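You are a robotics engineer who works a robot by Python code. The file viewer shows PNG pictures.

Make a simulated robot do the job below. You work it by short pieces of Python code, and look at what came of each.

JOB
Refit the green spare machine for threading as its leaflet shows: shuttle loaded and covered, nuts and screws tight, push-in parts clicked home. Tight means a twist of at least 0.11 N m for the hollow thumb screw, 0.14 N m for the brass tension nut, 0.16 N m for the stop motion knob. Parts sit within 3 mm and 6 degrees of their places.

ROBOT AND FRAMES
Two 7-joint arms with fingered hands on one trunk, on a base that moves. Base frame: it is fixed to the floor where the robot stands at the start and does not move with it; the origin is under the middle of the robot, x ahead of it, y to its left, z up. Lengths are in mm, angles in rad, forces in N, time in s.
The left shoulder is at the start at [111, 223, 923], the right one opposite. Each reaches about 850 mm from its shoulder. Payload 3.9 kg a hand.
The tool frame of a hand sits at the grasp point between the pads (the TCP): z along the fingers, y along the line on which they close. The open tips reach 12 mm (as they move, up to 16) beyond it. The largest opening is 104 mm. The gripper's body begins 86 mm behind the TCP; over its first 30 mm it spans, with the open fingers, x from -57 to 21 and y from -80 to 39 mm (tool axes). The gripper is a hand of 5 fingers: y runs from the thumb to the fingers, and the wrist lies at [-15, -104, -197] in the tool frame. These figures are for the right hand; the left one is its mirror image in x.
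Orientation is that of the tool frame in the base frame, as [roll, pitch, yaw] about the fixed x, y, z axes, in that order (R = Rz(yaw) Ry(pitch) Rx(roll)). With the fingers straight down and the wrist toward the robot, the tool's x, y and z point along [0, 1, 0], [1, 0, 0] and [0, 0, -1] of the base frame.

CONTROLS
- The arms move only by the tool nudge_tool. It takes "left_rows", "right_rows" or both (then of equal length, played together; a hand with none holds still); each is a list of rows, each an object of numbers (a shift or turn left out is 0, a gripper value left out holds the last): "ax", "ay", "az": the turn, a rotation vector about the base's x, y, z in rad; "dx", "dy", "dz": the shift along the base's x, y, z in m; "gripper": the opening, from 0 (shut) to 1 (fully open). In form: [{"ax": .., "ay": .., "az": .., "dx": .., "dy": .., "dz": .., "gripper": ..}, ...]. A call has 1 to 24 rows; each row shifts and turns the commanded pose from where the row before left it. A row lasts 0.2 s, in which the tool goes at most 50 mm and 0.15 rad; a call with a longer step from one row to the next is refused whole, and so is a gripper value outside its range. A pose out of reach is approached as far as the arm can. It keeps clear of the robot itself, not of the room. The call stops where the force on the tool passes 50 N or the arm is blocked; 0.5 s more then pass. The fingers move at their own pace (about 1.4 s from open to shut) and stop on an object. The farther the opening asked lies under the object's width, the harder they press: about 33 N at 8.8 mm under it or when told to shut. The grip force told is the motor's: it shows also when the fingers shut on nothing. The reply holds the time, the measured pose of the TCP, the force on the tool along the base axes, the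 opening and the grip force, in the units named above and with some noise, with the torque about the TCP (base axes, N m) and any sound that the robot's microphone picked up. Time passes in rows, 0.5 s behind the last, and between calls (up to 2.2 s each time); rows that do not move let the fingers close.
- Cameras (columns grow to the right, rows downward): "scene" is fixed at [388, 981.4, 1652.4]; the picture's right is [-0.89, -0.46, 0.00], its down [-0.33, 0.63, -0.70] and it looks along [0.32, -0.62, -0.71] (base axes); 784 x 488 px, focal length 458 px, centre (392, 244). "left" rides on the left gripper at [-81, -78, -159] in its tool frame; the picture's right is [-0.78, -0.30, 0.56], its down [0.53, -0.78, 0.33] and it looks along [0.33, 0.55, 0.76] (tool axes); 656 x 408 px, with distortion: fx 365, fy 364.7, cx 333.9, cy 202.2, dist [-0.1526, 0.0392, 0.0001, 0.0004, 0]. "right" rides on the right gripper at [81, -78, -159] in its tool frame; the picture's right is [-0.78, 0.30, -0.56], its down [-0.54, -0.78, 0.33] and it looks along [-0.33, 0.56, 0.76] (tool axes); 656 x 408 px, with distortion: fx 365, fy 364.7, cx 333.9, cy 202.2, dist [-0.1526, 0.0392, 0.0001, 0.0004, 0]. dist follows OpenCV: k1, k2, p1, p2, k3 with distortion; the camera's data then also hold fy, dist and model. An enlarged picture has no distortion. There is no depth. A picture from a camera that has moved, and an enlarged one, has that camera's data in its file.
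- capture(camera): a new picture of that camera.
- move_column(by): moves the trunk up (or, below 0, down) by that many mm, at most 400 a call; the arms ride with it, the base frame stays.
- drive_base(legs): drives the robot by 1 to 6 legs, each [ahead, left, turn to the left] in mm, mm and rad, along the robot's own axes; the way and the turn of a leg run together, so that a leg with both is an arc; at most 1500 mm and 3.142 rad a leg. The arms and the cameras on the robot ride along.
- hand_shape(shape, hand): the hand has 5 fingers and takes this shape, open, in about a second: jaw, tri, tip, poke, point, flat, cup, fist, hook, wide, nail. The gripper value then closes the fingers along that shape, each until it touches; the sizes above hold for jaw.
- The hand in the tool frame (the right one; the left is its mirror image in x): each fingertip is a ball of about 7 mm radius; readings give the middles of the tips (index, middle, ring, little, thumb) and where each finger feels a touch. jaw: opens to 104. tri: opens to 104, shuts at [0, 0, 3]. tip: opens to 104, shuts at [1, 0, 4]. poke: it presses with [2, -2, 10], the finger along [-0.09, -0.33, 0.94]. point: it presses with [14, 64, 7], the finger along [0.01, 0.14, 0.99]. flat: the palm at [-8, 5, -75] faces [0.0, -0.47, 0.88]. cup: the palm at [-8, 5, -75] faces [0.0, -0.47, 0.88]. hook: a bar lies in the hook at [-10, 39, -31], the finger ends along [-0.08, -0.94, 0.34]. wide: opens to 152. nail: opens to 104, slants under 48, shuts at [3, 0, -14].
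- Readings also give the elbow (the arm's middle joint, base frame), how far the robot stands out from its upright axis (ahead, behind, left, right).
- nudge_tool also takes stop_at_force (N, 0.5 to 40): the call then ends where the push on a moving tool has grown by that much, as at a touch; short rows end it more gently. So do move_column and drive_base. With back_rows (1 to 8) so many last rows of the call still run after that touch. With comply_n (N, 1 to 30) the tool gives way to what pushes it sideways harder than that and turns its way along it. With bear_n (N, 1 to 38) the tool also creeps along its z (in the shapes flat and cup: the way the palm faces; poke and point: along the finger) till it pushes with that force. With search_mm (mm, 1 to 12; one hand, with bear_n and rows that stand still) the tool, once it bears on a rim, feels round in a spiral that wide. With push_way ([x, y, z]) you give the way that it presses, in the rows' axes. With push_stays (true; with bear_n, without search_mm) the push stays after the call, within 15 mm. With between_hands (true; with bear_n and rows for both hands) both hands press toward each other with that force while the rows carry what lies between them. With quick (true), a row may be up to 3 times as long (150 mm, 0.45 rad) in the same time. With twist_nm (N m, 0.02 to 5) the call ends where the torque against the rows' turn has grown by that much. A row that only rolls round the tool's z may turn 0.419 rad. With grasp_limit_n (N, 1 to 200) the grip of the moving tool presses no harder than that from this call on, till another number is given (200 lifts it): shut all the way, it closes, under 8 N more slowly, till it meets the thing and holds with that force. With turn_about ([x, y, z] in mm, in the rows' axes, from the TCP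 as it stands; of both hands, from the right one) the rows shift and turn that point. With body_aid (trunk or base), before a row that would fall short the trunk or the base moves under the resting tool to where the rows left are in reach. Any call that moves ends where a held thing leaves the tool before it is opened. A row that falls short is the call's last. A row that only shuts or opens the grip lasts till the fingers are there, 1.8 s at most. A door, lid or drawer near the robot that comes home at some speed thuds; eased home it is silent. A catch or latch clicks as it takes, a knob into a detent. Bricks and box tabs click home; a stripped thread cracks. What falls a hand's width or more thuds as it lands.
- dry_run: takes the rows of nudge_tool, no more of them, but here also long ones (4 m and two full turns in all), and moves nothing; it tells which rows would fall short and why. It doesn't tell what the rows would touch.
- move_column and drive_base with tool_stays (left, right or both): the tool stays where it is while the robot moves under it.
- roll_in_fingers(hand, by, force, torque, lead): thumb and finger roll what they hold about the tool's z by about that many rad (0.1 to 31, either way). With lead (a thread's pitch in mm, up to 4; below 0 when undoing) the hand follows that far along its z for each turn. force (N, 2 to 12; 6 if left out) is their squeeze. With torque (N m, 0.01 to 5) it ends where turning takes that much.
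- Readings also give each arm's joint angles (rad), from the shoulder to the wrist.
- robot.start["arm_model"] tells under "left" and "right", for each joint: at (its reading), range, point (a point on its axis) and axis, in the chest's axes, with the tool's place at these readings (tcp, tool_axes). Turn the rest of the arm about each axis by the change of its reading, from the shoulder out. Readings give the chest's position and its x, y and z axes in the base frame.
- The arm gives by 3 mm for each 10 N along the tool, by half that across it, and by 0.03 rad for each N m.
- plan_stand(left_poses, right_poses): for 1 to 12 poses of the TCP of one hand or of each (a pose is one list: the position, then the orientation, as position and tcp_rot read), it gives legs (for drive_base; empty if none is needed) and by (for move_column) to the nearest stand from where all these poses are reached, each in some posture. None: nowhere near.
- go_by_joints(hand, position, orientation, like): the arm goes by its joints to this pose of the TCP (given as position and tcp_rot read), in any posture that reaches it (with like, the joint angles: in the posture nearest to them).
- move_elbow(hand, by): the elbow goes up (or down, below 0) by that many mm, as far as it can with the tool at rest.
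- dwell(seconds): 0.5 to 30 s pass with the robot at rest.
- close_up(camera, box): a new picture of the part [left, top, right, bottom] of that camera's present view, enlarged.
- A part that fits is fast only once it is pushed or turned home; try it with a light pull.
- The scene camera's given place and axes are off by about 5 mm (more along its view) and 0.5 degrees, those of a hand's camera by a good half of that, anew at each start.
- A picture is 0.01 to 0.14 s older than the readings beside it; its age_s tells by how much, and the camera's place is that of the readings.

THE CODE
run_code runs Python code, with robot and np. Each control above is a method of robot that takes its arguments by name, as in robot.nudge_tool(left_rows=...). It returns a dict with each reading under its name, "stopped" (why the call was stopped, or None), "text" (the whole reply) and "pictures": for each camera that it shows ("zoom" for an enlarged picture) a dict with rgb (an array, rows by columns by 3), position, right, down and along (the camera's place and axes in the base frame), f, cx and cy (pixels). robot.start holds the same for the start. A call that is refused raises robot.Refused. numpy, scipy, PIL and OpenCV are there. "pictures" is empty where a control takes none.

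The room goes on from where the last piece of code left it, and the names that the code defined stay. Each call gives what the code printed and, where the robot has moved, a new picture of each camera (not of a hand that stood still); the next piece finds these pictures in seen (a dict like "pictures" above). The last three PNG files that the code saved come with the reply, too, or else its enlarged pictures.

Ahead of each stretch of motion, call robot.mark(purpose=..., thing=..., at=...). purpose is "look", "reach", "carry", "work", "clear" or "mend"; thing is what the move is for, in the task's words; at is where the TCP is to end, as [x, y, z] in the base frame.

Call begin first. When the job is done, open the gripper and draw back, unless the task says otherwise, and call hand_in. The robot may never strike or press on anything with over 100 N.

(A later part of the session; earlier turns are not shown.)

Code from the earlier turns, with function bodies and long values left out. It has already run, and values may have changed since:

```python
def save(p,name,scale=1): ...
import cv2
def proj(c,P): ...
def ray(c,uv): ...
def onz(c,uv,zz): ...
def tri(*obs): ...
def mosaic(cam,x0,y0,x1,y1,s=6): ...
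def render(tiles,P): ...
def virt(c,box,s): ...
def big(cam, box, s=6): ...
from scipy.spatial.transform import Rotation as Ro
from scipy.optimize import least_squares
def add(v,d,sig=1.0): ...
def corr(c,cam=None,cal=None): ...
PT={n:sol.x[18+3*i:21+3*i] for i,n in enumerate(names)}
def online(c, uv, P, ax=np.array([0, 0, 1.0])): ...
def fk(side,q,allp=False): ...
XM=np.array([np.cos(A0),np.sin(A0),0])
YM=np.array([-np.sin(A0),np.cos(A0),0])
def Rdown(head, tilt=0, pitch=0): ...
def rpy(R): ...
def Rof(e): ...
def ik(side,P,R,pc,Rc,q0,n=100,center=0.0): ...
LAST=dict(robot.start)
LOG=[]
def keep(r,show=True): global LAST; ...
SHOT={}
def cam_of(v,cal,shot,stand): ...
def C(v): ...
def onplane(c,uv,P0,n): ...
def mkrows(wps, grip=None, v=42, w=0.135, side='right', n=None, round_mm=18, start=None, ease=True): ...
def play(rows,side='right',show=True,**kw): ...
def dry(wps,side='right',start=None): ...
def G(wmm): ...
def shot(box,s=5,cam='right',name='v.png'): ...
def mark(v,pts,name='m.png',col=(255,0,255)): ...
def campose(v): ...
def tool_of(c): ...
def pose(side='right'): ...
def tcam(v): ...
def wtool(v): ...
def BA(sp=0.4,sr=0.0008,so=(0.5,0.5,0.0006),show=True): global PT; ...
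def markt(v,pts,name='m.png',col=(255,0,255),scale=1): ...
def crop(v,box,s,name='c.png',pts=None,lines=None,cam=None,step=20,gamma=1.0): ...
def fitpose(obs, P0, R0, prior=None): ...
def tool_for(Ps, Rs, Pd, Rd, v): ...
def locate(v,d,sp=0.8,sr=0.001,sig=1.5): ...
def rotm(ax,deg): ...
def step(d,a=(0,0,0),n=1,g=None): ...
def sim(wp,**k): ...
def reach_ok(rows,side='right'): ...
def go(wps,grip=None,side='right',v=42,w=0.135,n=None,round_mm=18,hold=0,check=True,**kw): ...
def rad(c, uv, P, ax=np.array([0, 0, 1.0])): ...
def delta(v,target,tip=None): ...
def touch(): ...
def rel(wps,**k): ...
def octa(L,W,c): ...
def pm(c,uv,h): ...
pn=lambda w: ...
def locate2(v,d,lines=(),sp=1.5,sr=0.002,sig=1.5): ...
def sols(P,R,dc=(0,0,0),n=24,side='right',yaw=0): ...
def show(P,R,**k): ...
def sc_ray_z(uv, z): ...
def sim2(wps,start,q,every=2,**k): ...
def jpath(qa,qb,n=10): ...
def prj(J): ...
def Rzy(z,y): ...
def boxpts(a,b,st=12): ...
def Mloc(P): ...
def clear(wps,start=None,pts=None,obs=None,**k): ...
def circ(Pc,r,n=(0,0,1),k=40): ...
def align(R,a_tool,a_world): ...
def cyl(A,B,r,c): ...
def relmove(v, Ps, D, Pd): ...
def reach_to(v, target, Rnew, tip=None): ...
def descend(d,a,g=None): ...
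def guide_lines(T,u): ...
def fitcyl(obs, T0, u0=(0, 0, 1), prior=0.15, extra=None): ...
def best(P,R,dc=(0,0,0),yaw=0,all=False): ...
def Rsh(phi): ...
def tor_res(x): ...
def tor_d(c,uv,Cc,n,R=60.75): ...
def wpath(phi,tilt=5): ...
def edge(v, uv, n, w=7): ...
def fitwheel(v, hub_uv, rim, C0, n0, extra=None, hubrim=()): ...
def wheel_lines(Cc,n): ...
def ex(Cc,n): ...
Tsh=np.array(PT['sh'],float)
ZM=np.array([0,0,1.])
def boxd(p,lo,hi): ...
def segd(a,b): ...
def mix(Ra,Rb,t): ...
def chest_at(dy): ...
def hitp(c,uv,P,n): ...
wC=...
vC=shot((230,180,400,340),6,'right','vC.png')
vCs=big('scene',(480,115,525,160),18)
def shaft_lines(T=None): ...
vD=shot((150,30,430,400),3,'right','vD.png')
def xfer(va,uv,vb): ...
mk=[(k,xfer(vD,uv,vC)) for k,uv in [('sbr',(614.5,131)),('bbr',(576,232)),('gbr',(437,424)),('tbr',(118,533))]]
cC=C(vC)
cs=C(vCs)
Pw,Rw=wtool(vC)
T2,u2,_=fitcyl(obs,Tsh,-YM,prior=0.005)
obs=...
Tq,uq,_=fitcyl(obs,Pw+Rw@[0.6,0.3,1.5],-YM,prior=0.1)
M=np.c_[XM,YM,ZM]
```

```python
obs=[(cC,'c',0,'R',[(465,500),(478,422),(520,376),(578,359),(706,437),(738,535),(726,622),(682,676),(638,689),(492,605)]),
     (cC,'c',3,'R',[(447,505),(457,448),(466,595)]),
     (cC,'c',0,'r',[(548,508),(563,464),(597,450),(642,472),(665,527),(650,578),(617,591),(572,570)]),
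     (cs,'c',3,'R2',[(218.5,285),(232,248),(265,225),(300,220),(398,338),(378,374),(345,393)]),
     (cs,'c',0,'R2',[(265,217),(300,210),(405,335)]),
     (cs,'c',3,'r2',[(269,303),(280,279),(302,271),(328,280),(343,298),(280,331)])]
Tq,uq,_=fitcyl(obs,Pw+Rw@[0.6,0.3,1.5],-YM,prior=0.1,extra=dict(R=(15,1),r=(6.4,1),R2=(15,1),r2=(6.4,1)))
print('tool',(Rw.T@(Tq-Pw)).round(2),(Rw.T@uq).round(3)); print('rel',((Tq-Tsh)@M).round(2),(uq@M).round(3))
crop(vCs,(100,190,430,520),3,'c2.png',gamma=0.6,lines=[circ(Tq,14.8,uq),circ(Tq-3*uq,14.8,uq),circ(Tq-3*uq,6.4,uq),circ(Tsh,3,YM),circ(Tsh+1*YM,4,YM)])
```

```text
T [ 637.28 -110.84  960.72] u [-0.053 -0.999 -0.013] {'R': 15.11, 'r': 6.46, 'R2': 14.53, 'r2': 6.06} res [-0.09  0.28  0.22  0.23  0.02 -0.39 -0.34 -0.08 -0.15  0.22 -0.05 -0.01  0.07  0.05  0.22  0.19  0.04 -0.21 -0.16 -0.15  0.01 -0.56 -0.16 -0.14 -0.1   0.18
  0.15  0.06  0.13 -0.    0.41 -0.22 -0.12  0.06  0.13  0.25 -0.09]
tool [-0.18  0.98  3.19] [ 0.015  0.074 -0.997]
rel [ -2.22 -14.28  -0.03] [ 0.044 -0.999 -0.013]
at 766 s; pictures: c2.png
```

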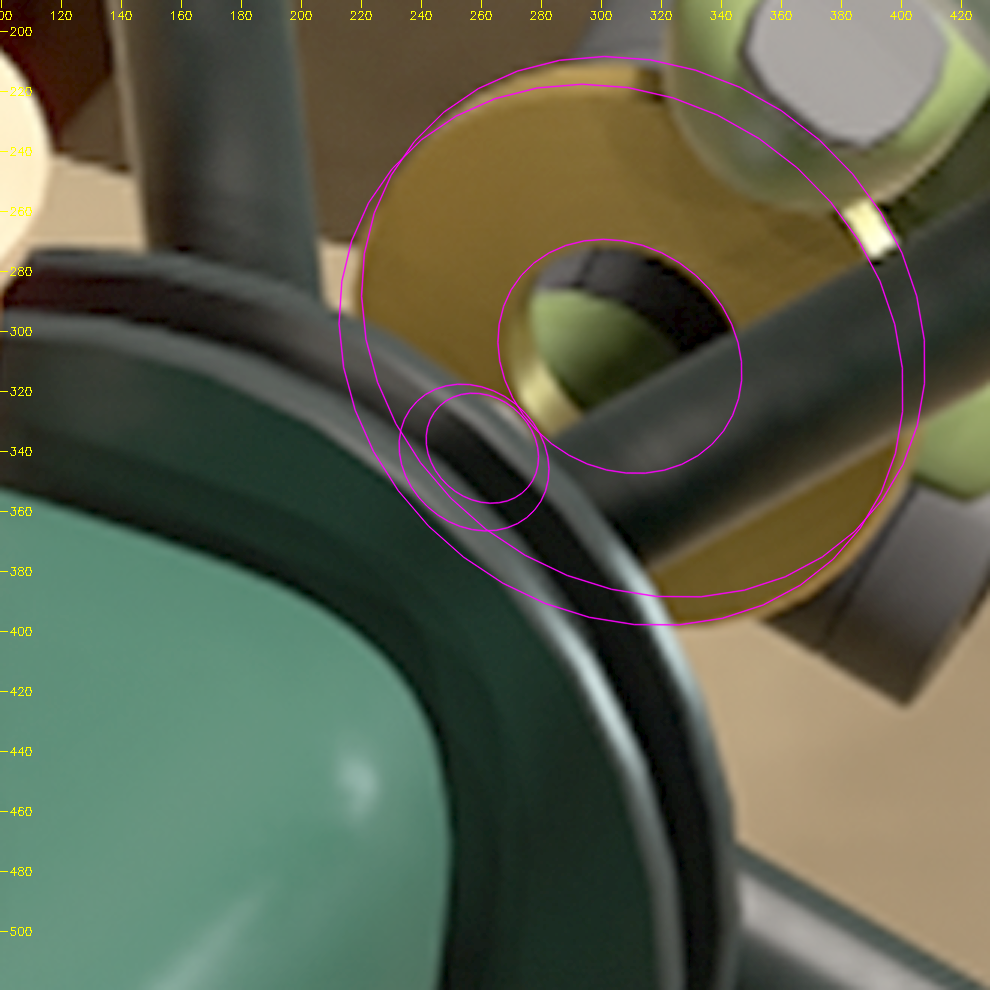

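```python
P0,R0=pose()
r=play(step(2.2*XM+6*YM-0.2*ZM)+step(12*YM,n=3),stop_at_force=2); touch()
vC2=shot((270,210,380,320),6,'right','vC2.png')
```

```text
t 767.3 P [642.3, -97.9, 958.8] rot [-1.625, -0.352, -0.081] F [-0.2, 0.4, -1.0] T [0.01, -0.01, 0.03] w 27.7 g 4.3 | stop: None | ["right joints allow a turn about the tool's z of: [0.873, -2.443]"]
   tips [[1.1, 19.7, 3.5], [0.1, -20.8, 2.9]] touch [[0.8, 14.0, 3.8], None, None, None, [1.3, -15.4, 3.1]]
at 767 s; pictures: scene, right, vC2.png
```

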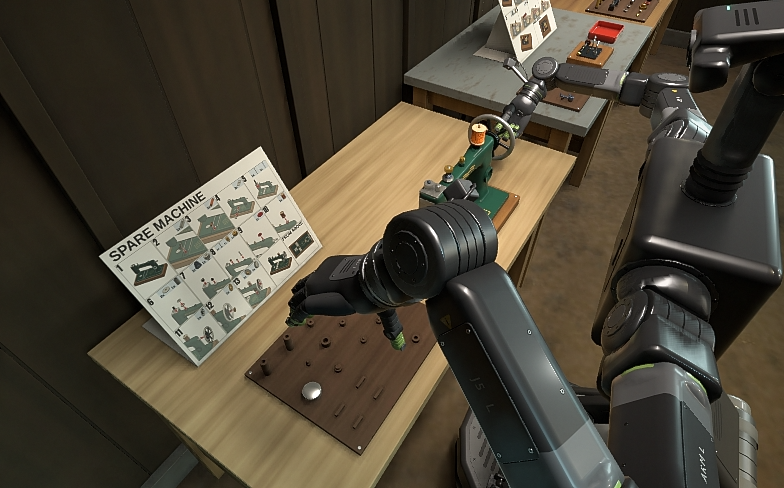

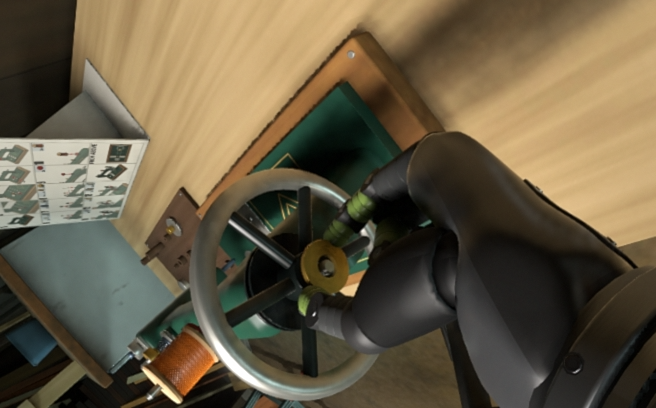

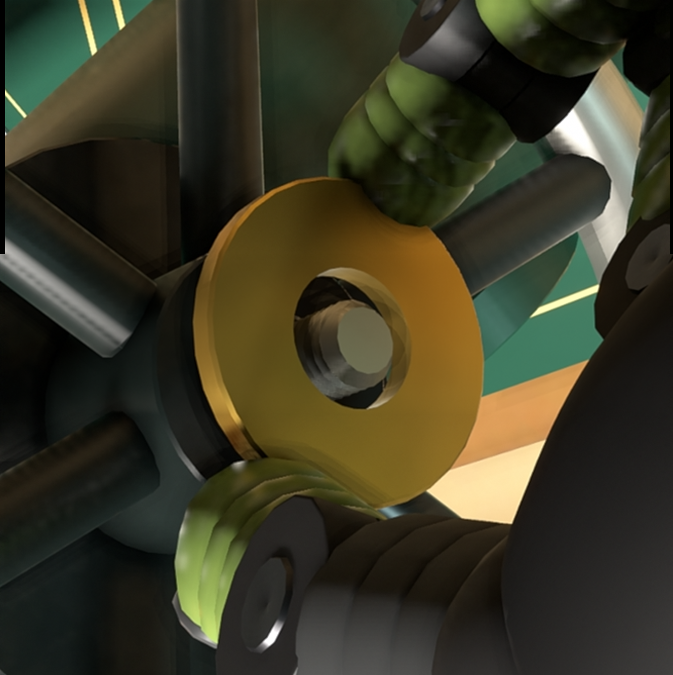

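```python
vCs2=big('scene',(480,115,525,160),18)
dd=2.2*XM+18*YM-0.2*ZM
crop(vCs2,(130,170,430,470),3,'c2.png',gamma=0.6,lines=[circ(Tq+dd,14.6,uq),circ(Tq+dd-3*uq,14.6,uq)])
crop(vC2,(140,160,500,520),3,'c.png',gamma=0.6)
# template match of the thumb tip between the two scene views
a=cv2.cvtColor(vCs['rgb'],cv2.COLOR_RGB2GRAY); b=cv2.cvtColor(vCs2['rgb'],cv2.COLOR_RGB2GRAY)
t=a[165:255,328:405]; m=cv2.matchTemplate(b,t,cv2.TM_CCOEFF_NORMED); _,mx,_,loc=cv2.minMaxLoc(m); print(mx,np.array(loc)-[328,165],proj(cs,Tq+dd+20*ZM)-proj(cs,Tq+20*ZM))
```

```text
0.7882959246635437 [136  16] [-64.28312263  52.5884378 ]
at 767 s; pictures: c2.png, c.png
```

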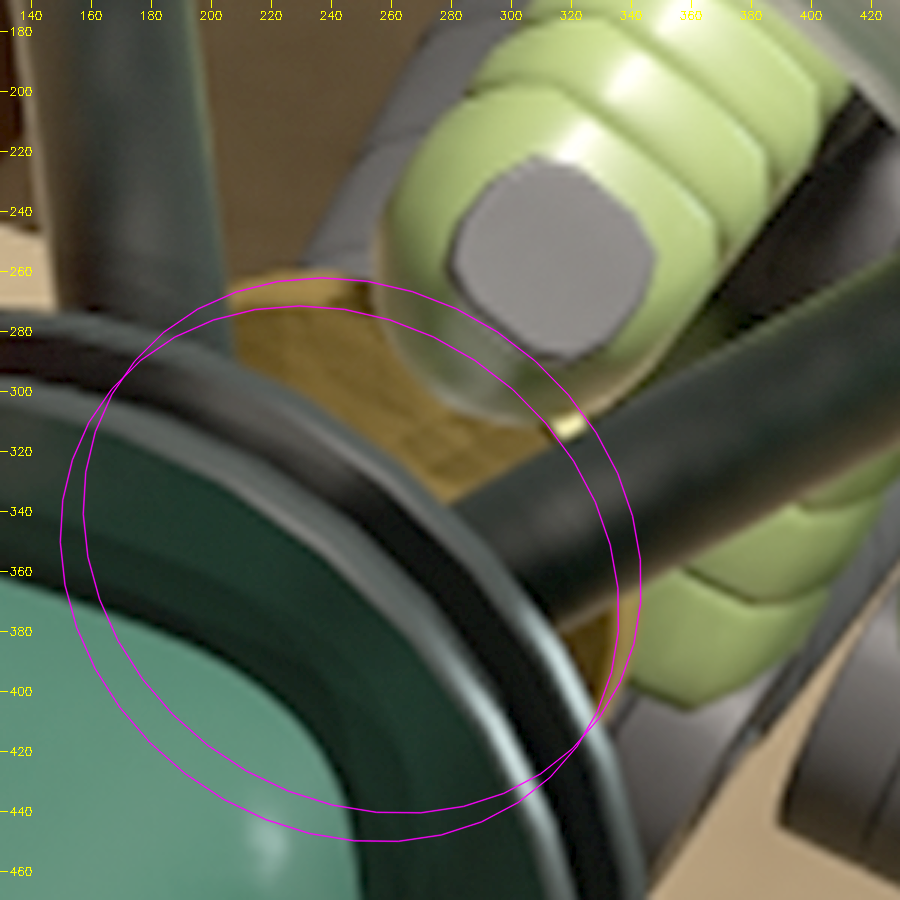

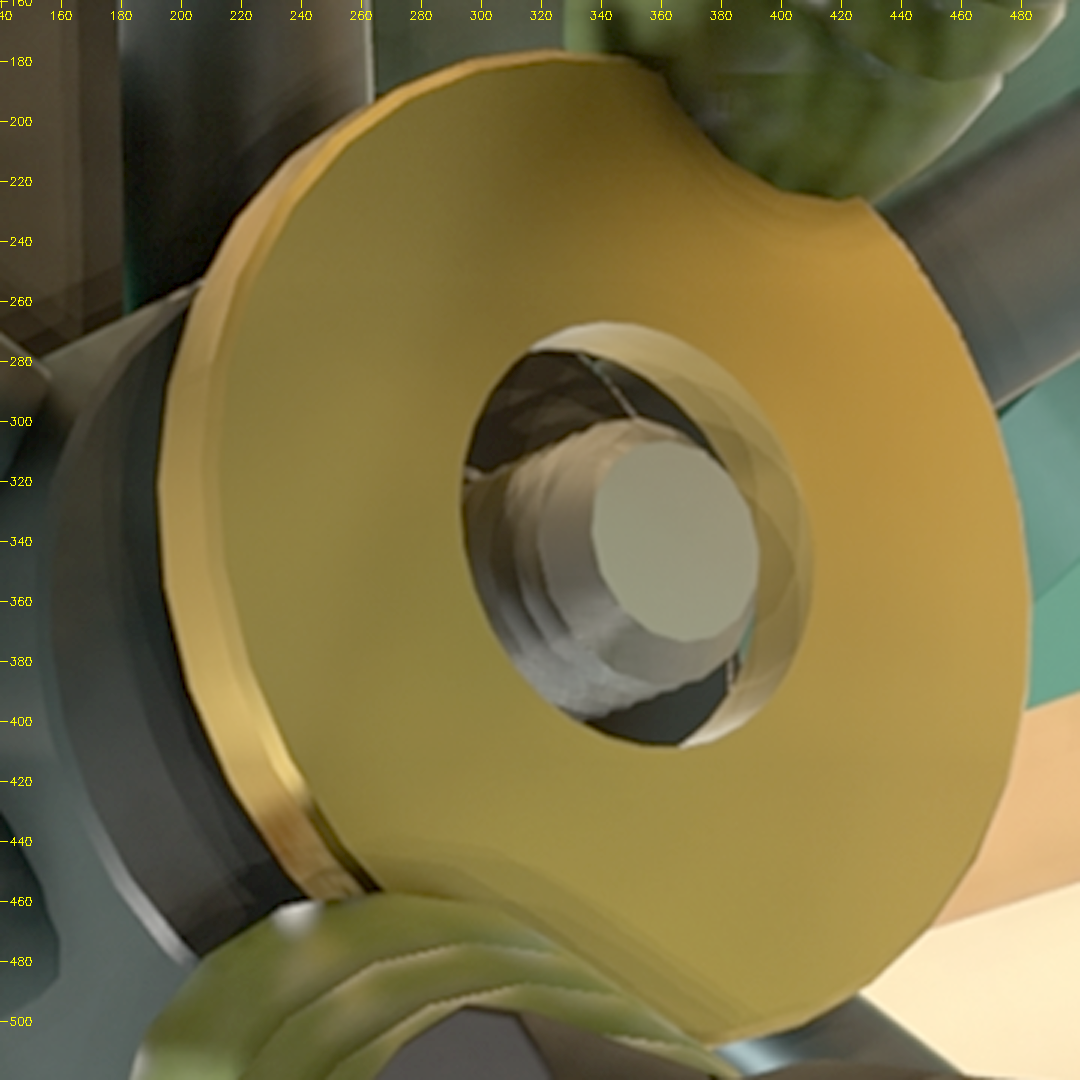

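```python
SHOT[vC2['shot']]=SHOT[vC['shot']]
locate2(vC2,[(Tsh,(365,340))]*3,sp=2,sr=0.001)
c2=C(vC2)
ucen=proj(cC,Tq); ucen2=xfer(vC,ucen,vC2); print(ucen2)
us=proj(cs,Tq+dd)+[-3.7,-1.6]
def tri2(c1,u1,c2,u2):
    A=np.zeros((3,3)); b=np.zeros(3)
    for c,u in ((c1,u1),(c2,u2)):
        d=ray(c,u); d=d/np.linalg.norm(d); Q=np.eye(3)-np.outer(d,d); A+=Q; b+=Q@c['position']
    X=np.linalg.solve(A,b); return X,[(proj(c,X)-u).round(1) for c,u in ((c1,u1),(c2,u2))]
X,res=tri2(c2,np.array([352.5,338]),cs,us); print(((X-Tsh)@M).round(2),res)
crop(vC2,(140,160,500,520),3,'c.png',gamma=0.6,lines=shaft_lines()+[circ(X,6.45,uq),circ(X,15.1,uq),circ(Tsh,2.93,YM)])
```

```text
shot [-0.098   1.3492 -0.2396 -0.0001 -0.      0.    ] res px [-0.  0. -0.  0. -0.  0.]
(np.float64(354.86804523764965), np.float64(339.5438249183212))
[ 0.6   2.57 -0.86] [array([-3.2, -2.6]), array([2.5, 0.4])]
at 767 s; pictures: c.png
```

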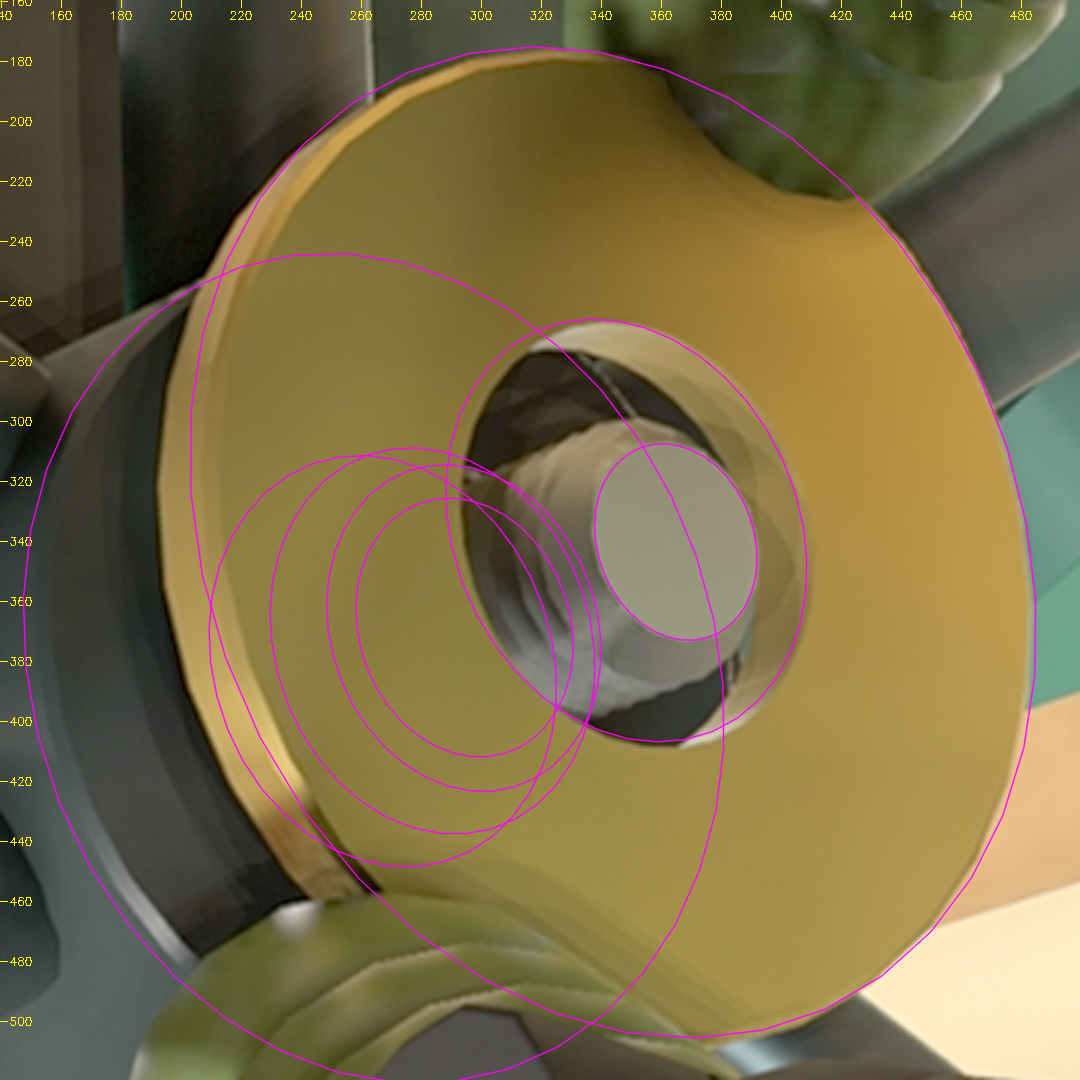

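```python
P0,R0=pose()
robot.mark(purpose='work',thing='brass washer',at=[float(x) for x in P0+10*YM])
r=play(step(-0.45*XM+3*YM+0.7*ZM)+step(10*YM,n=7),stop_at_force=2); touch()
print(((pose()[0]-P0)@M).round(1))
vC3=shot((270,210,380,320),6,'right','vC3.png')
crop(vC3,(140,160,500,520),3,'c.png',gamma=0.6)
```

```text
t 769.8 P [642.6, -87.1, 959.0] rot [-1.625, -0.352, -0.083] F [1.8, -1.2, 1.1] T [-0.02, -0.01, 0.0] w 23.1 g 4.2 | stop: stopped in row 8 (right hand): the force on the tool changed by as much as was asked; the commanded pose now lies on the row's line, as far along as the tool got | ["right joints allow a turn about the tool's z of: [0.873, -2.618]", "stopped in row 8 (right hand): the force on the tool changed by as much as was asked; the commanded pose now lies on the row's line, as far along as the tool got"]
   tips [[-0.1, 18.8, 3.6], [-0.3, -20.5, 3.9]] touch [[-0.5, 13.8, 4.0], None, None, None, [-0.1, -14.9, 3.2]]
[-0.3 10.6  0.9]
at 770 s; pictures: scene, right, vC3.png, c.png
```

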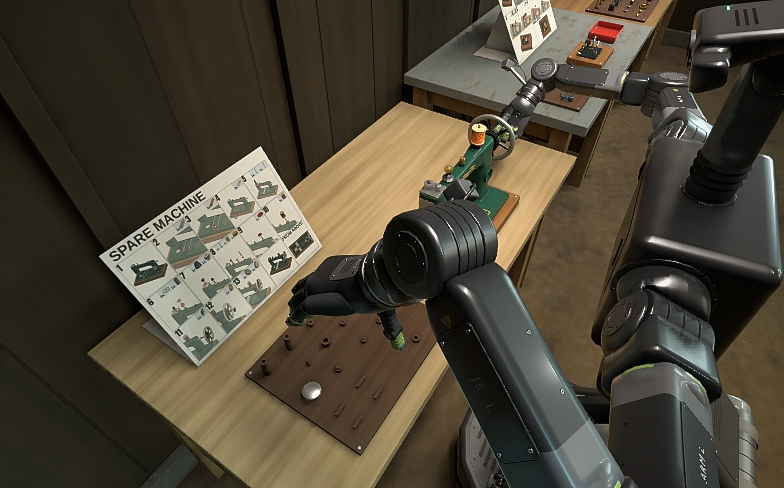

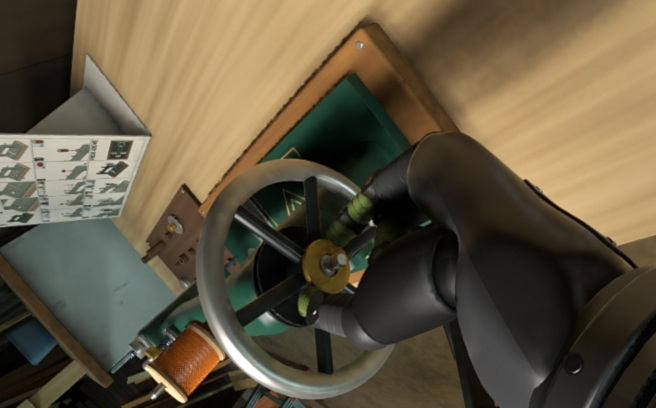

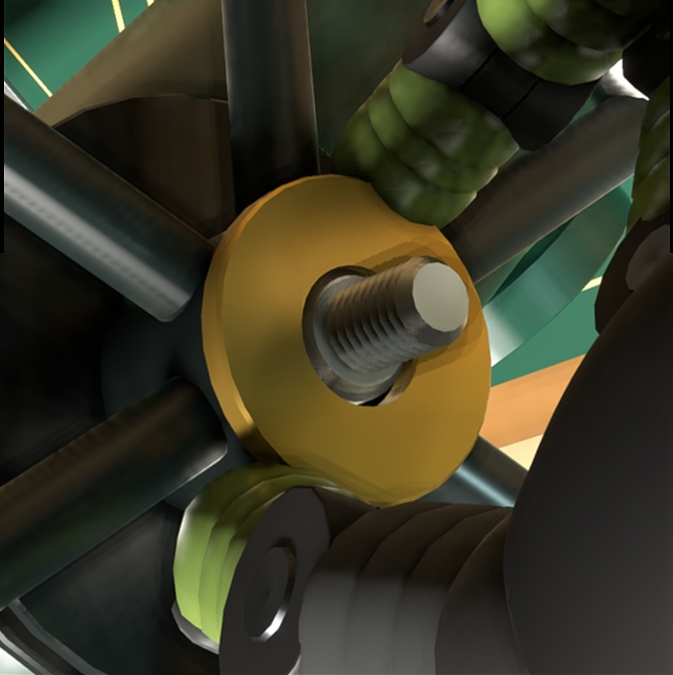

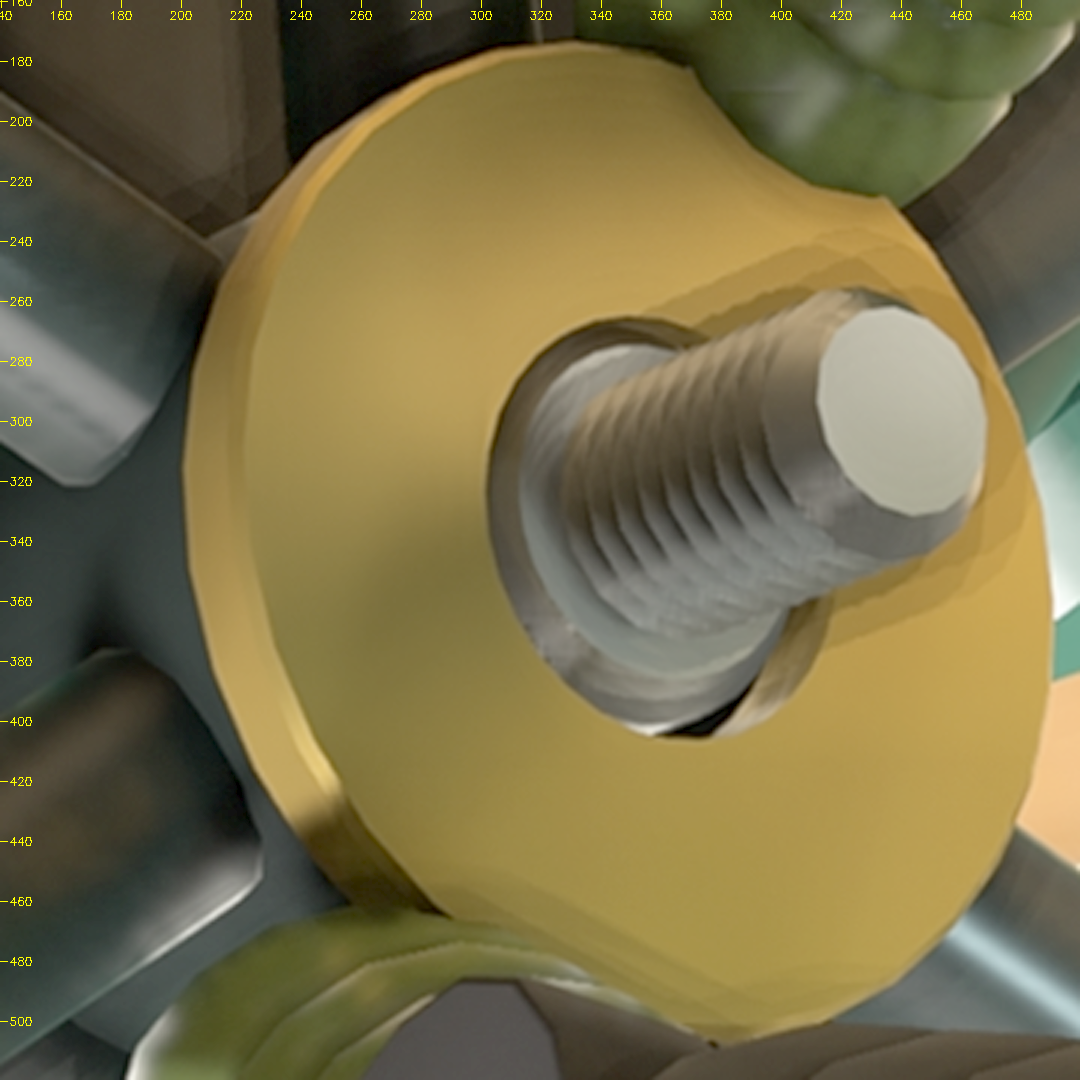

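```python
SHOT[vC3['shot']]=SHOT[vC['shot']]
locate2(vC3,[(Tsh,(440.5,296.5))]*3,sp=2,sr=0.001); c3=C(vC3)
obs=[(c3,'c',0,'r0',[(412,292),(420,270),(437,262),(460,275),(469,301),(462,323),(445,331),(421,319)]),
     (c3,'c','h1','r1',[(313,320),(322,290),(347,275),(325,359),(362,384),(385,378)]),
     (c3,'c','h1',4,[(328,318),(336,293),(340,355)]),
     (c3,'c','h3','r3',[(302,323),(315,282),(348,265),(320,378),(368,406),(400,395),(416,365)])]
T,u,E=fitcyl(obs,Tsh,-YM,prior=0.004,extra=dict(r0=(2.93,.05),h1=(11.2,2),r1=(5,1),h3=(12,3),r3=(6.45,.1)))
```

```text
shot [-0.1515  1.75   -0.2714 -0.0001 -0.      0.    ] res px [-0.  0. -0.  0. -0.  0.]
T [640.8  -96.96 960.87] u [-0.093 -0.996 -0.001] {'r0': 2.96, 'h1': 11.62, 'r1': 5.04, 'h3': 11.97, 'r3': 6.41} res [ 0.08  0.02  0.13  0.14  0.03 -0.09 -0.07  0.12  0.25  0.23  0.03  0.13 -0.14 -0.42 -0.19  0.1  -0.32 -0.13 -0.28 -0.39  0.12  0.29  0.27  0.02]
at 770 s; pictures: none, as the robot has not moved
```

```python
P0,R0=pose()
r=play(step(0.5*XM+0.3*ZM+0.8*YM)+step(1.2*YM,n=2)+[{}]*2); touch()
vC4=shot((270,210,380,320),6,'right','vC4.png')
crop(vC4,(140,160,500,520),3,'c.png',gamma=0.6)
```

```text
t 771.7 P [644.3, -84.6, 961.7] rot [-1.625, -0.352, -0.083] F [-0.4, -1.1, -0.7] T [-0.01, 0.01, 0.0] w 22.7 g 2.7 | stop: None | ["right joints allow a turn about the tool's z of: [0.873, -2.618]", 'heard: thud']
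   tips [[-0.4, 18.4, 4.4], [0.4, -19.2, 3.0]] touch [[-0.9, 14.4, 4.4], None, None, None, [-2.9, -13.4, 4.5]]
at 772 s; pictures: scene, vC4.png, c.png
```

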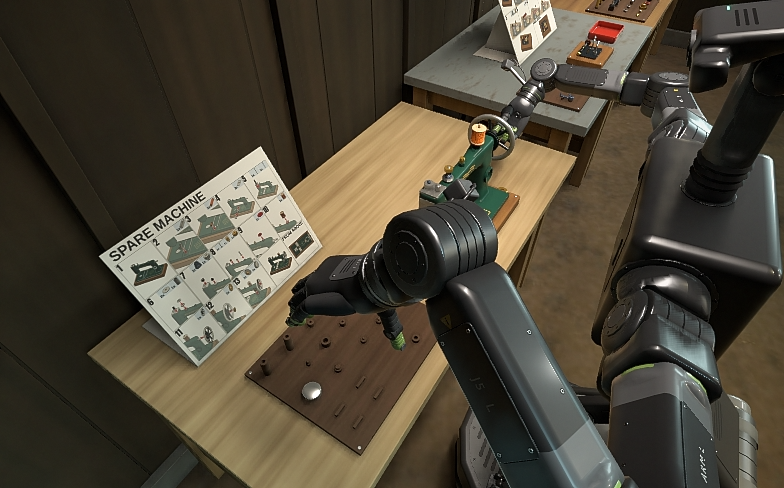

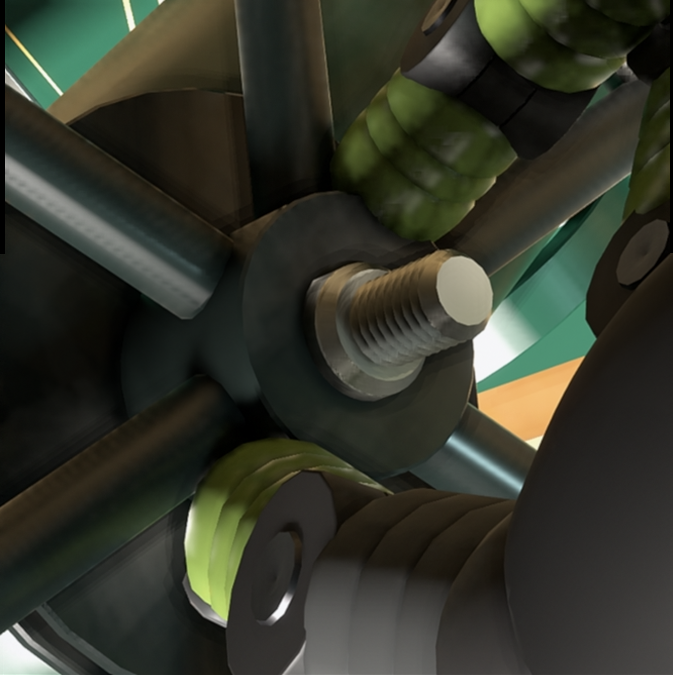

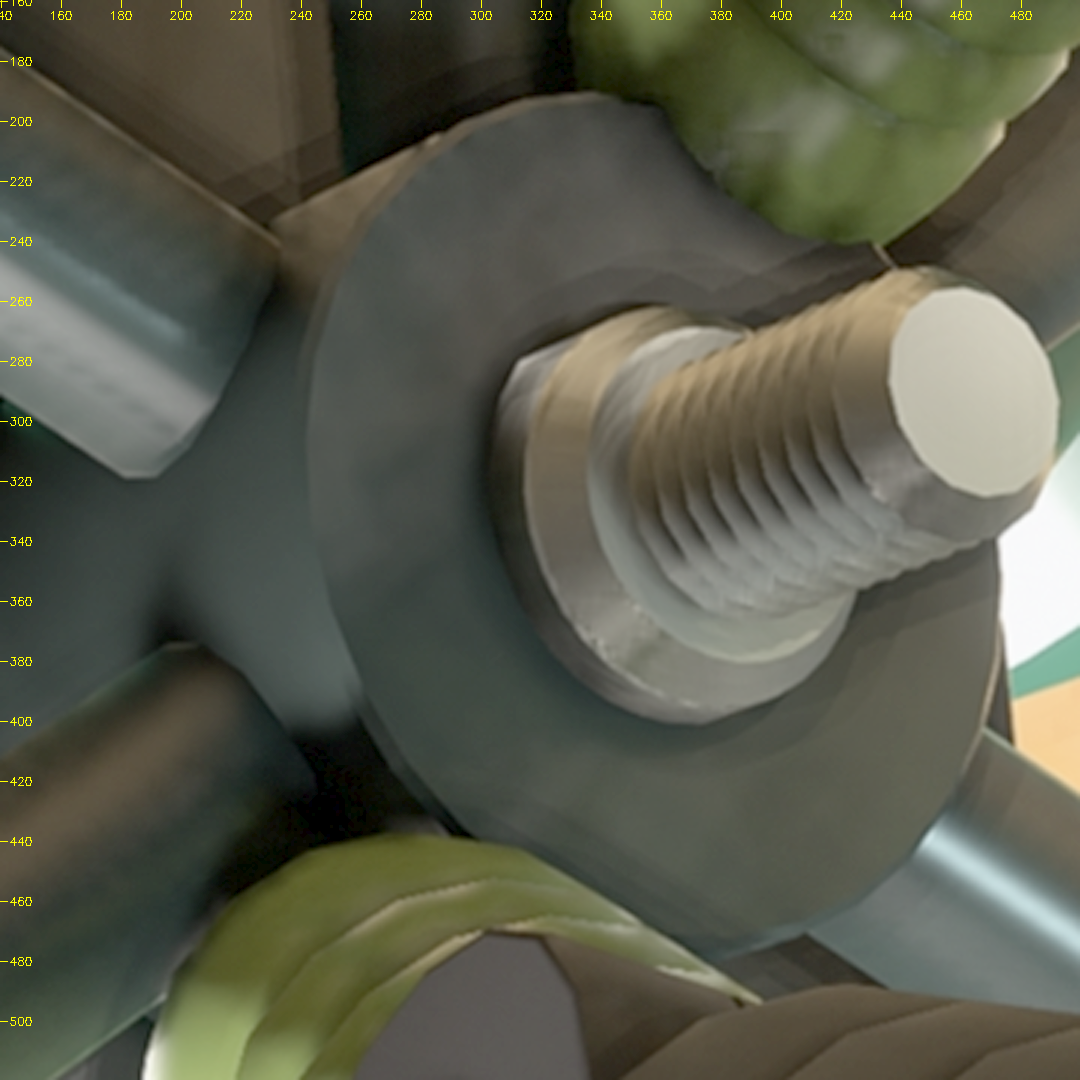

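```python
vE=big('scene',(480,165,540,225),14); save(vE,'vE.png')
vE2=shot((200,0,480,260),4,'right','vE2.png')
```

```text
at 772 s; pictures: vE.png, vE2.png
```

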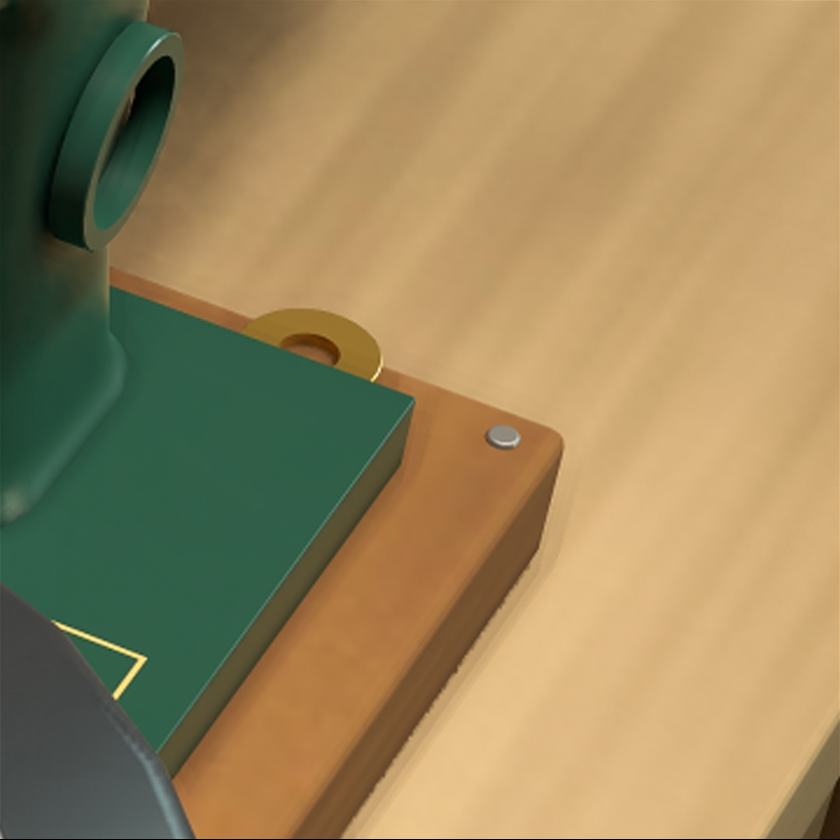

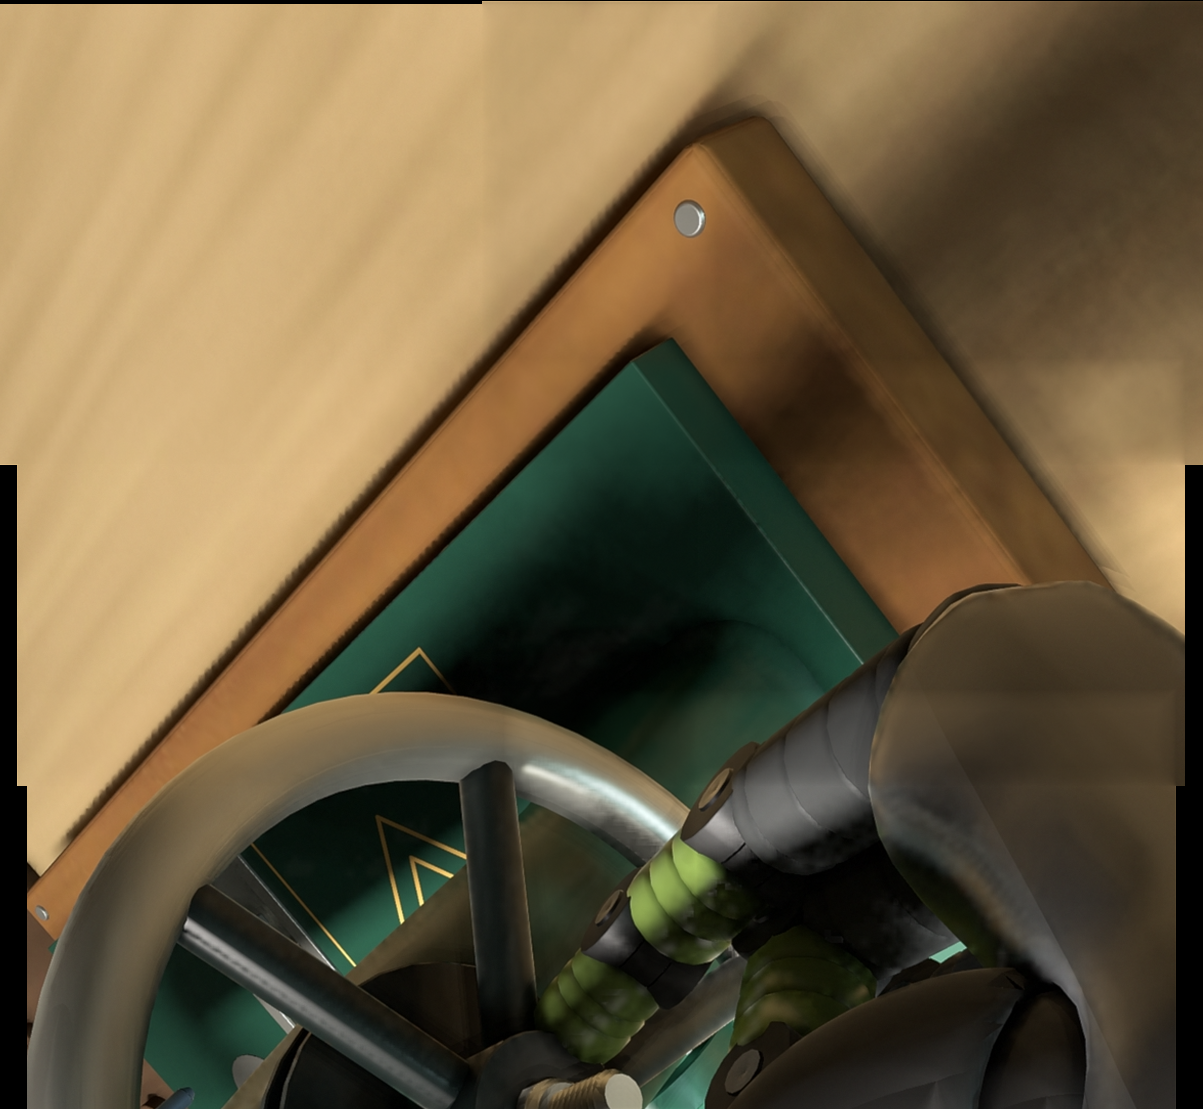

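```python
cE=C(vE)
crop(vE,(220,280,440,420),5,'c.png',gamma=0.8)
O=Tsh*np.array([1,1,0])
def mc(P): return ((np.array(P)-O)@M).round(1)
for n,uv,z in [('bedcorner',(414,399),812),('bed edge',(112,287),812),('plinth edge1',(112,267),794),('plinth edge2',(545,426),794),('screw',(503,436),795.5),('hole',(309.5,352),797)]:
    print(n,onz(cE,uv,z).round(1),mc(onz(cE,uv,z)))
print(mc(PT['sbr']),mc(PT['bbr']),mc(PT['sfr']),mc(PT['bfr']),mc(PT['pfr']))
print([ (l.get('right_fingertips'),l.get('right_grip_width'),l.get('right_position'),l.get('right_touch')) for l in LOG if l.get('right_fingertips') and l['right_fingertips'][0][2]<-1 and abs(l['right_fingertips'][1][1])<15][:14])
```

```text
bedcorner [559.5 -58.3 812. ] [-84.7  30.6 812. ]
bed edge [625.5 -64.6 812. ] [-18.3  30.6 812. ]
plinth edge1 [633.  -93.4 794. ] [ -8.2   2.7 794. ]
plinth edge2 [536.9 -84.4 794. ] [-104.7    2.4  794. ]
screw [543.3 -75.6 795.5] [-99.2  11.8 795.5]
hole [586.5 -81.6 797. ] [-55.6  10.  797. ]
[ 99.7  11.1 794.5] [ 84.6  30.6 812. ] [-98.6  10.6 794.5] [-84.2  29.7 812.1] [-67.2 270.9 808.9]
[([[0.4, 30.8, -13.8], [-8.6, -4.2, -47.4], [-24.8, -7.0, -55.5], [-36.2, -8.1, -62.6], [0.0, -31.6, -13.5]], 48.9, [630.4, 688.6, 811.7], None), ([[0.4, 30.8, -13.8], [-8.6, -4.2, -47.4], [-24.8, -7.0, -55.5], [-36.2, -8.1, -62.6], [0.0, -31.6, -13.5]], 48.9, [628.1, 687.3, 766.1], None), ([[1.8, 22.1, -13.8], [-8.8, -4.0, -52.8], [-24.6, -7.0, -61.2], [-35.9, -7.7, -65.9], [0.8, -24.7, -15.1]], 32.9, [628.7, 687.1, 769.1], [[1.8, 18.5, -10.5], None, None, None, [0.7, -21.0, -11.2]]), ([[1.8, 22.1, -13.8], [-9.3, -3.9, -55.1], [-24.6, -5.0, -62.2], [-35.5, -7.8, -67.3], [1.0, -23.0, -14.3]], 32.3, [628.4, 687.0, 788.4], [[-0.6, 18.4, -9.1], None, None, None, [3.6, -20.2, -9.2]]), ([[1.8, 22.1, -13.8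], [-9.3, -3.9, -55.1], [-24.6, -5.0, -62.2], [-35.5, -7.8, -67.3], [1.0, -23.0, -14.3]], 32.2, [569.0, 191.2, 814.1], [[-0.8, 20.0, -9.3], None, None, None, [3.6, -19.7, -8.8]]), ([[1.8, 22.1, -13.8], [-9.3, -3.9, -55.1], [-24.6, -5.0, -62.2], [-35.5, -7.8, -67.3], [1.0, -23.0, -14.3]], 32.2, [575.4, 187.4, 800.6], [[0.2, 19.3, -9.2], None, None, None, [3.9, -20.4, -9.6]]), ([[1.8, 22.1, -13.8], [-9.3, -3.9, -55.1], [-24.6, -5.0, -62.2], [-35.5, -7.8, -67.3], [2.5, -24.1, -15.5]], 32.4, [578.5, 188.3, 801.0], [[0.1, 18.3, -8.9], None, None, None, [3.6, -20.0, -10.4]]), ([[0.8, 32.0, -12.3], [-9.2, -4.0, -47.5], [-25.1, -6.9, -55.3], [-35.7, -7.6, -62.1], [0.0, -32.6, -13.6]], 50.3, [576.7, 189.7, 820.1], None), ([[0.8, 32.0, -12.3], [-9.2, -4.0, -47.5], [-25.1, -6.9, -55.3], [-35.7, -7.6, -62.1], [0.0, -32.6, -13.6]], 50.3, [566.3, 187.9, 843.3], None), ([[0.8, 31.6, -13.8], [-9.1, -4.2, -47.4], [-24.5, -7.1, -54.5], [-35.9, -8.1, -62.2], [1.4, -31.0, -14.2]], 48.1, [618.2, 599.6, 794.1], None), ([[0.8, 31.6, -13.8], [-9.1, -4.2, -47.4], [-24.5, -7.1, -54.5], [-35.9, -8.1, -62.2], [0.9, -31.8, -14.4]], 48.1, [619.6, 601.6, 773.3], None), ([[2.4, 21.5, -12.9], [-9.1, -4.2, -47.4], [-24.5, -7.1, -54.5], [-35.9, -8.1, -62.2], [1.4, -21.3, -15.6]], 27.6, [619.4, 601.4, 770.6], [None, None, None, None, [1.3, -20.0, -6.7]]), ([[2.4, 17.5, -14.4], [-9.1, -4.2, -47.4], [-24.5, -7.1, -54.5], [-35.9, -8.1, -62.2], [2.7, -13.6, -14.7]], 20.2, [620.4, 599.1, 803.0], None), ([[1.2, 30.7, -14.0], [-8.4, -4.0, -48.2], [-24.7, -7.1, -55.5], [-35.9, -8.1, -62.2], [0.9, -32.1, -14.1]], 47.8, [620.6, 610.8, 785.6], None)]
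at 772 s; pictures: c.png
```

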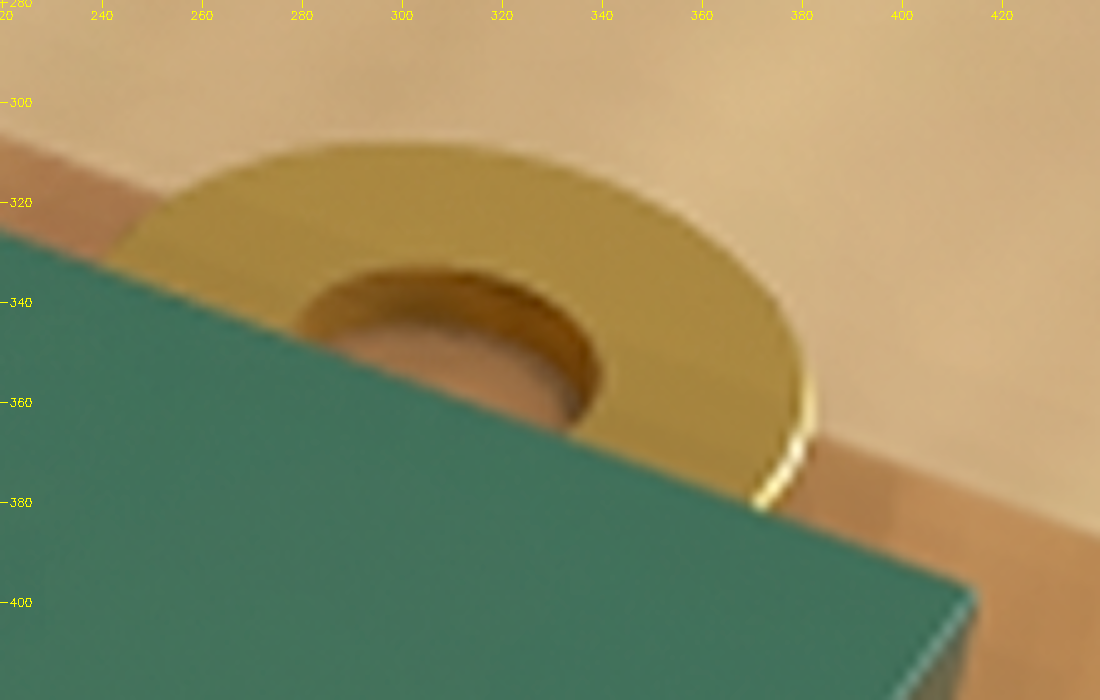

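```python
obs=[(cE,'c',0,'R',[(242,331),(262,315),(298,308),(340,316),(370,335),(381,358),(371,380)]),(cE,'c',0,'r',[(279,346),(290,335),(306,333),(330,341),(340,355),(334,365)])]
def fitflat(obs,z,x0):
    def f(x):
        r=[]
        for c,_,_,k,uvs in obs:
            for uv in uvs: r.append(np.linalg.norm(onz(c,uv,z)[:2]-x[:2])-(x[2] if k=='R' else x[3]))
        return r
    s=least_squares(f,x0); print(s.x.round(2),np.round(s.fun,2)); return np.r_[s.x[:2],z]
Wp=fitflat(obs,797,[586,-81,15,6.4]); print(mc(Wp))
HS=np.array([(0,25,-12,9),(2,36,-28,11),(4,50,-48,13),(8,42,-75,16),(-10,45,-78,15),(-28,42,-80,15),(-45,36,-82,14),(-10,38,-40,12),(-27,35,-45,12),(-42,28,-55,12),
 (-15,0,-92,30),(5,0,-92,22),(-38,0,-92,22),(-15,-50,-130,40),(-15,-104,-197,52),(0,-25,-12,9),(0,-40,-33,12),(0,-46,-60,17),(0,-46,-90,26),(81,-78,-159,40)],float)
def obsd(p):
    m=(p-O)@M; out={}
    rr=np.hypot(m[0],m[2]-Tsh[2])
    out['wheel']=np.hypot(max(0,rr-67),max(0,abs(m[1]-23)-7))
    out['shaft']=np.hypot(max(0,rr-4),max(0,-m[1],m[1]-20))
    out['pillar']=boxd(m,np.array([-34,45,812]),np.array([34,115,1000]))
    out['bed']=boxd(m,np.array([-85,30.6,760]),np.array([85,400,812]))
    out['plinth']=boxd(m,np.array([-110,2.5,700]),np.array([110,420,794])); out['table']=m[2]-760
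    return out
def clr(wps,start,HS=HS,**k):
    P,R=start; res={}
    for i,row in enumerate(mkrows(wps,start=start,**k)):
        P=P+1000*np.array([row['dx'],row['dy'],row['dz']]); R=Ro.from_rotvec([row['ax'],row['ay'],row['az']]).as_matrix()@R
        for j,s in enumerate(HS):
            for kk,dv in obsd(P+R@s[:3]).items():
                if dv-s[3]<res.get(kk,(1e9,))[0]: res[kk]=(round(float(dv-s[3]),1),i,j)
    print(res)
P0,R0=pose(); Rn=Rdown(-5.5,0,0); Phov=Wp+[0,0,-3-6.7+18]-Rn@[1.5,-0.5,0]
P1=P0-32*YM
wD=[(P1-25*YM-25*XM-15*ZM,mix(R0,Rn,0.15)),(np.array([565,-150,860.]),mix(R0,Rn,0.75)),(Phov-30*YM-8*XM+8*ZM,Rn),(Phov,Rn)]
clr(wD,(P1,R0)); sim2(wD,(P1,R0),np.array(LAST['right_joint angles'])); print(Phov)
```

```text
[586.55 -81.46  14.49   6.22] [ 0.03 -0.05 -0.09 -0.1   0.1   0.17 -0.06 -0.01  0.14  0.02 -0.12  0.09 -0.12]
[-55.5  10.1 797. ]
{'wheel': (-4.8, 16, 11), 'shaft': (31.7, 0, 15), 'pillar': (12.4, 16, 3), 'bed': (13.6, 16, 0), 'plinth': (14.3, 16, 0), 'table': (48.3, 16, 0)}
[ 634. -120.  960.] [ 0.47  1.41 -0.49  1.28  2.35 -1.39  1.09] 0.0 [ 279. -220. 1101.]
[ 613. -137.  947.] [ 0.42  1.48 -0.49  1.32  2.3  -1.36  0.9 ] 0.0 [ 268. -224. 1121.]
[ 601. -141.  928.] [ 0.38  1.55 -0.51  1.42  2.23 -1.24  0.74] 0.0 [ 259. -226. 1141.]
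[ 591. -144.  908.] [ 0.33  1.65 -0.56  1.54  2.17 -1.06  0.59] 0.0 [ 251. -226. 1167.]
[ 580. -146.  888.] [ 0.31  1.74 -0.64  1.68  2.08 -0.85  0.49] 0.0 [ 243. -223. 1195.]
[ 569. -149.  867.] [ 0.28  1.82 -0.72  1.82  1.92 -0.62  0.45] 0.0 [ 238. -219. 1219.]
[ 569. -137.  844.] [ 0.15  1.85 -0.69  1.97  1.44 -0.43  0.74] 0.0 [ 246. -217. 1229.]
[ 575. -115.  819.] [ 0.2   1.74 -0.75  2.09  0.73 -0.52  1.14] 0.0 [ 247. -223. 1192.]
[587. -83. 805.] [ 0.22  1.6  -0.72  2.13  0.6  -0.69  1.15] 0.0 [ 254. -226. 1147.]
[586.90539585 -83.00479906 805.3       ]
at 772 s; pictures: none, as the robot has not moved
```

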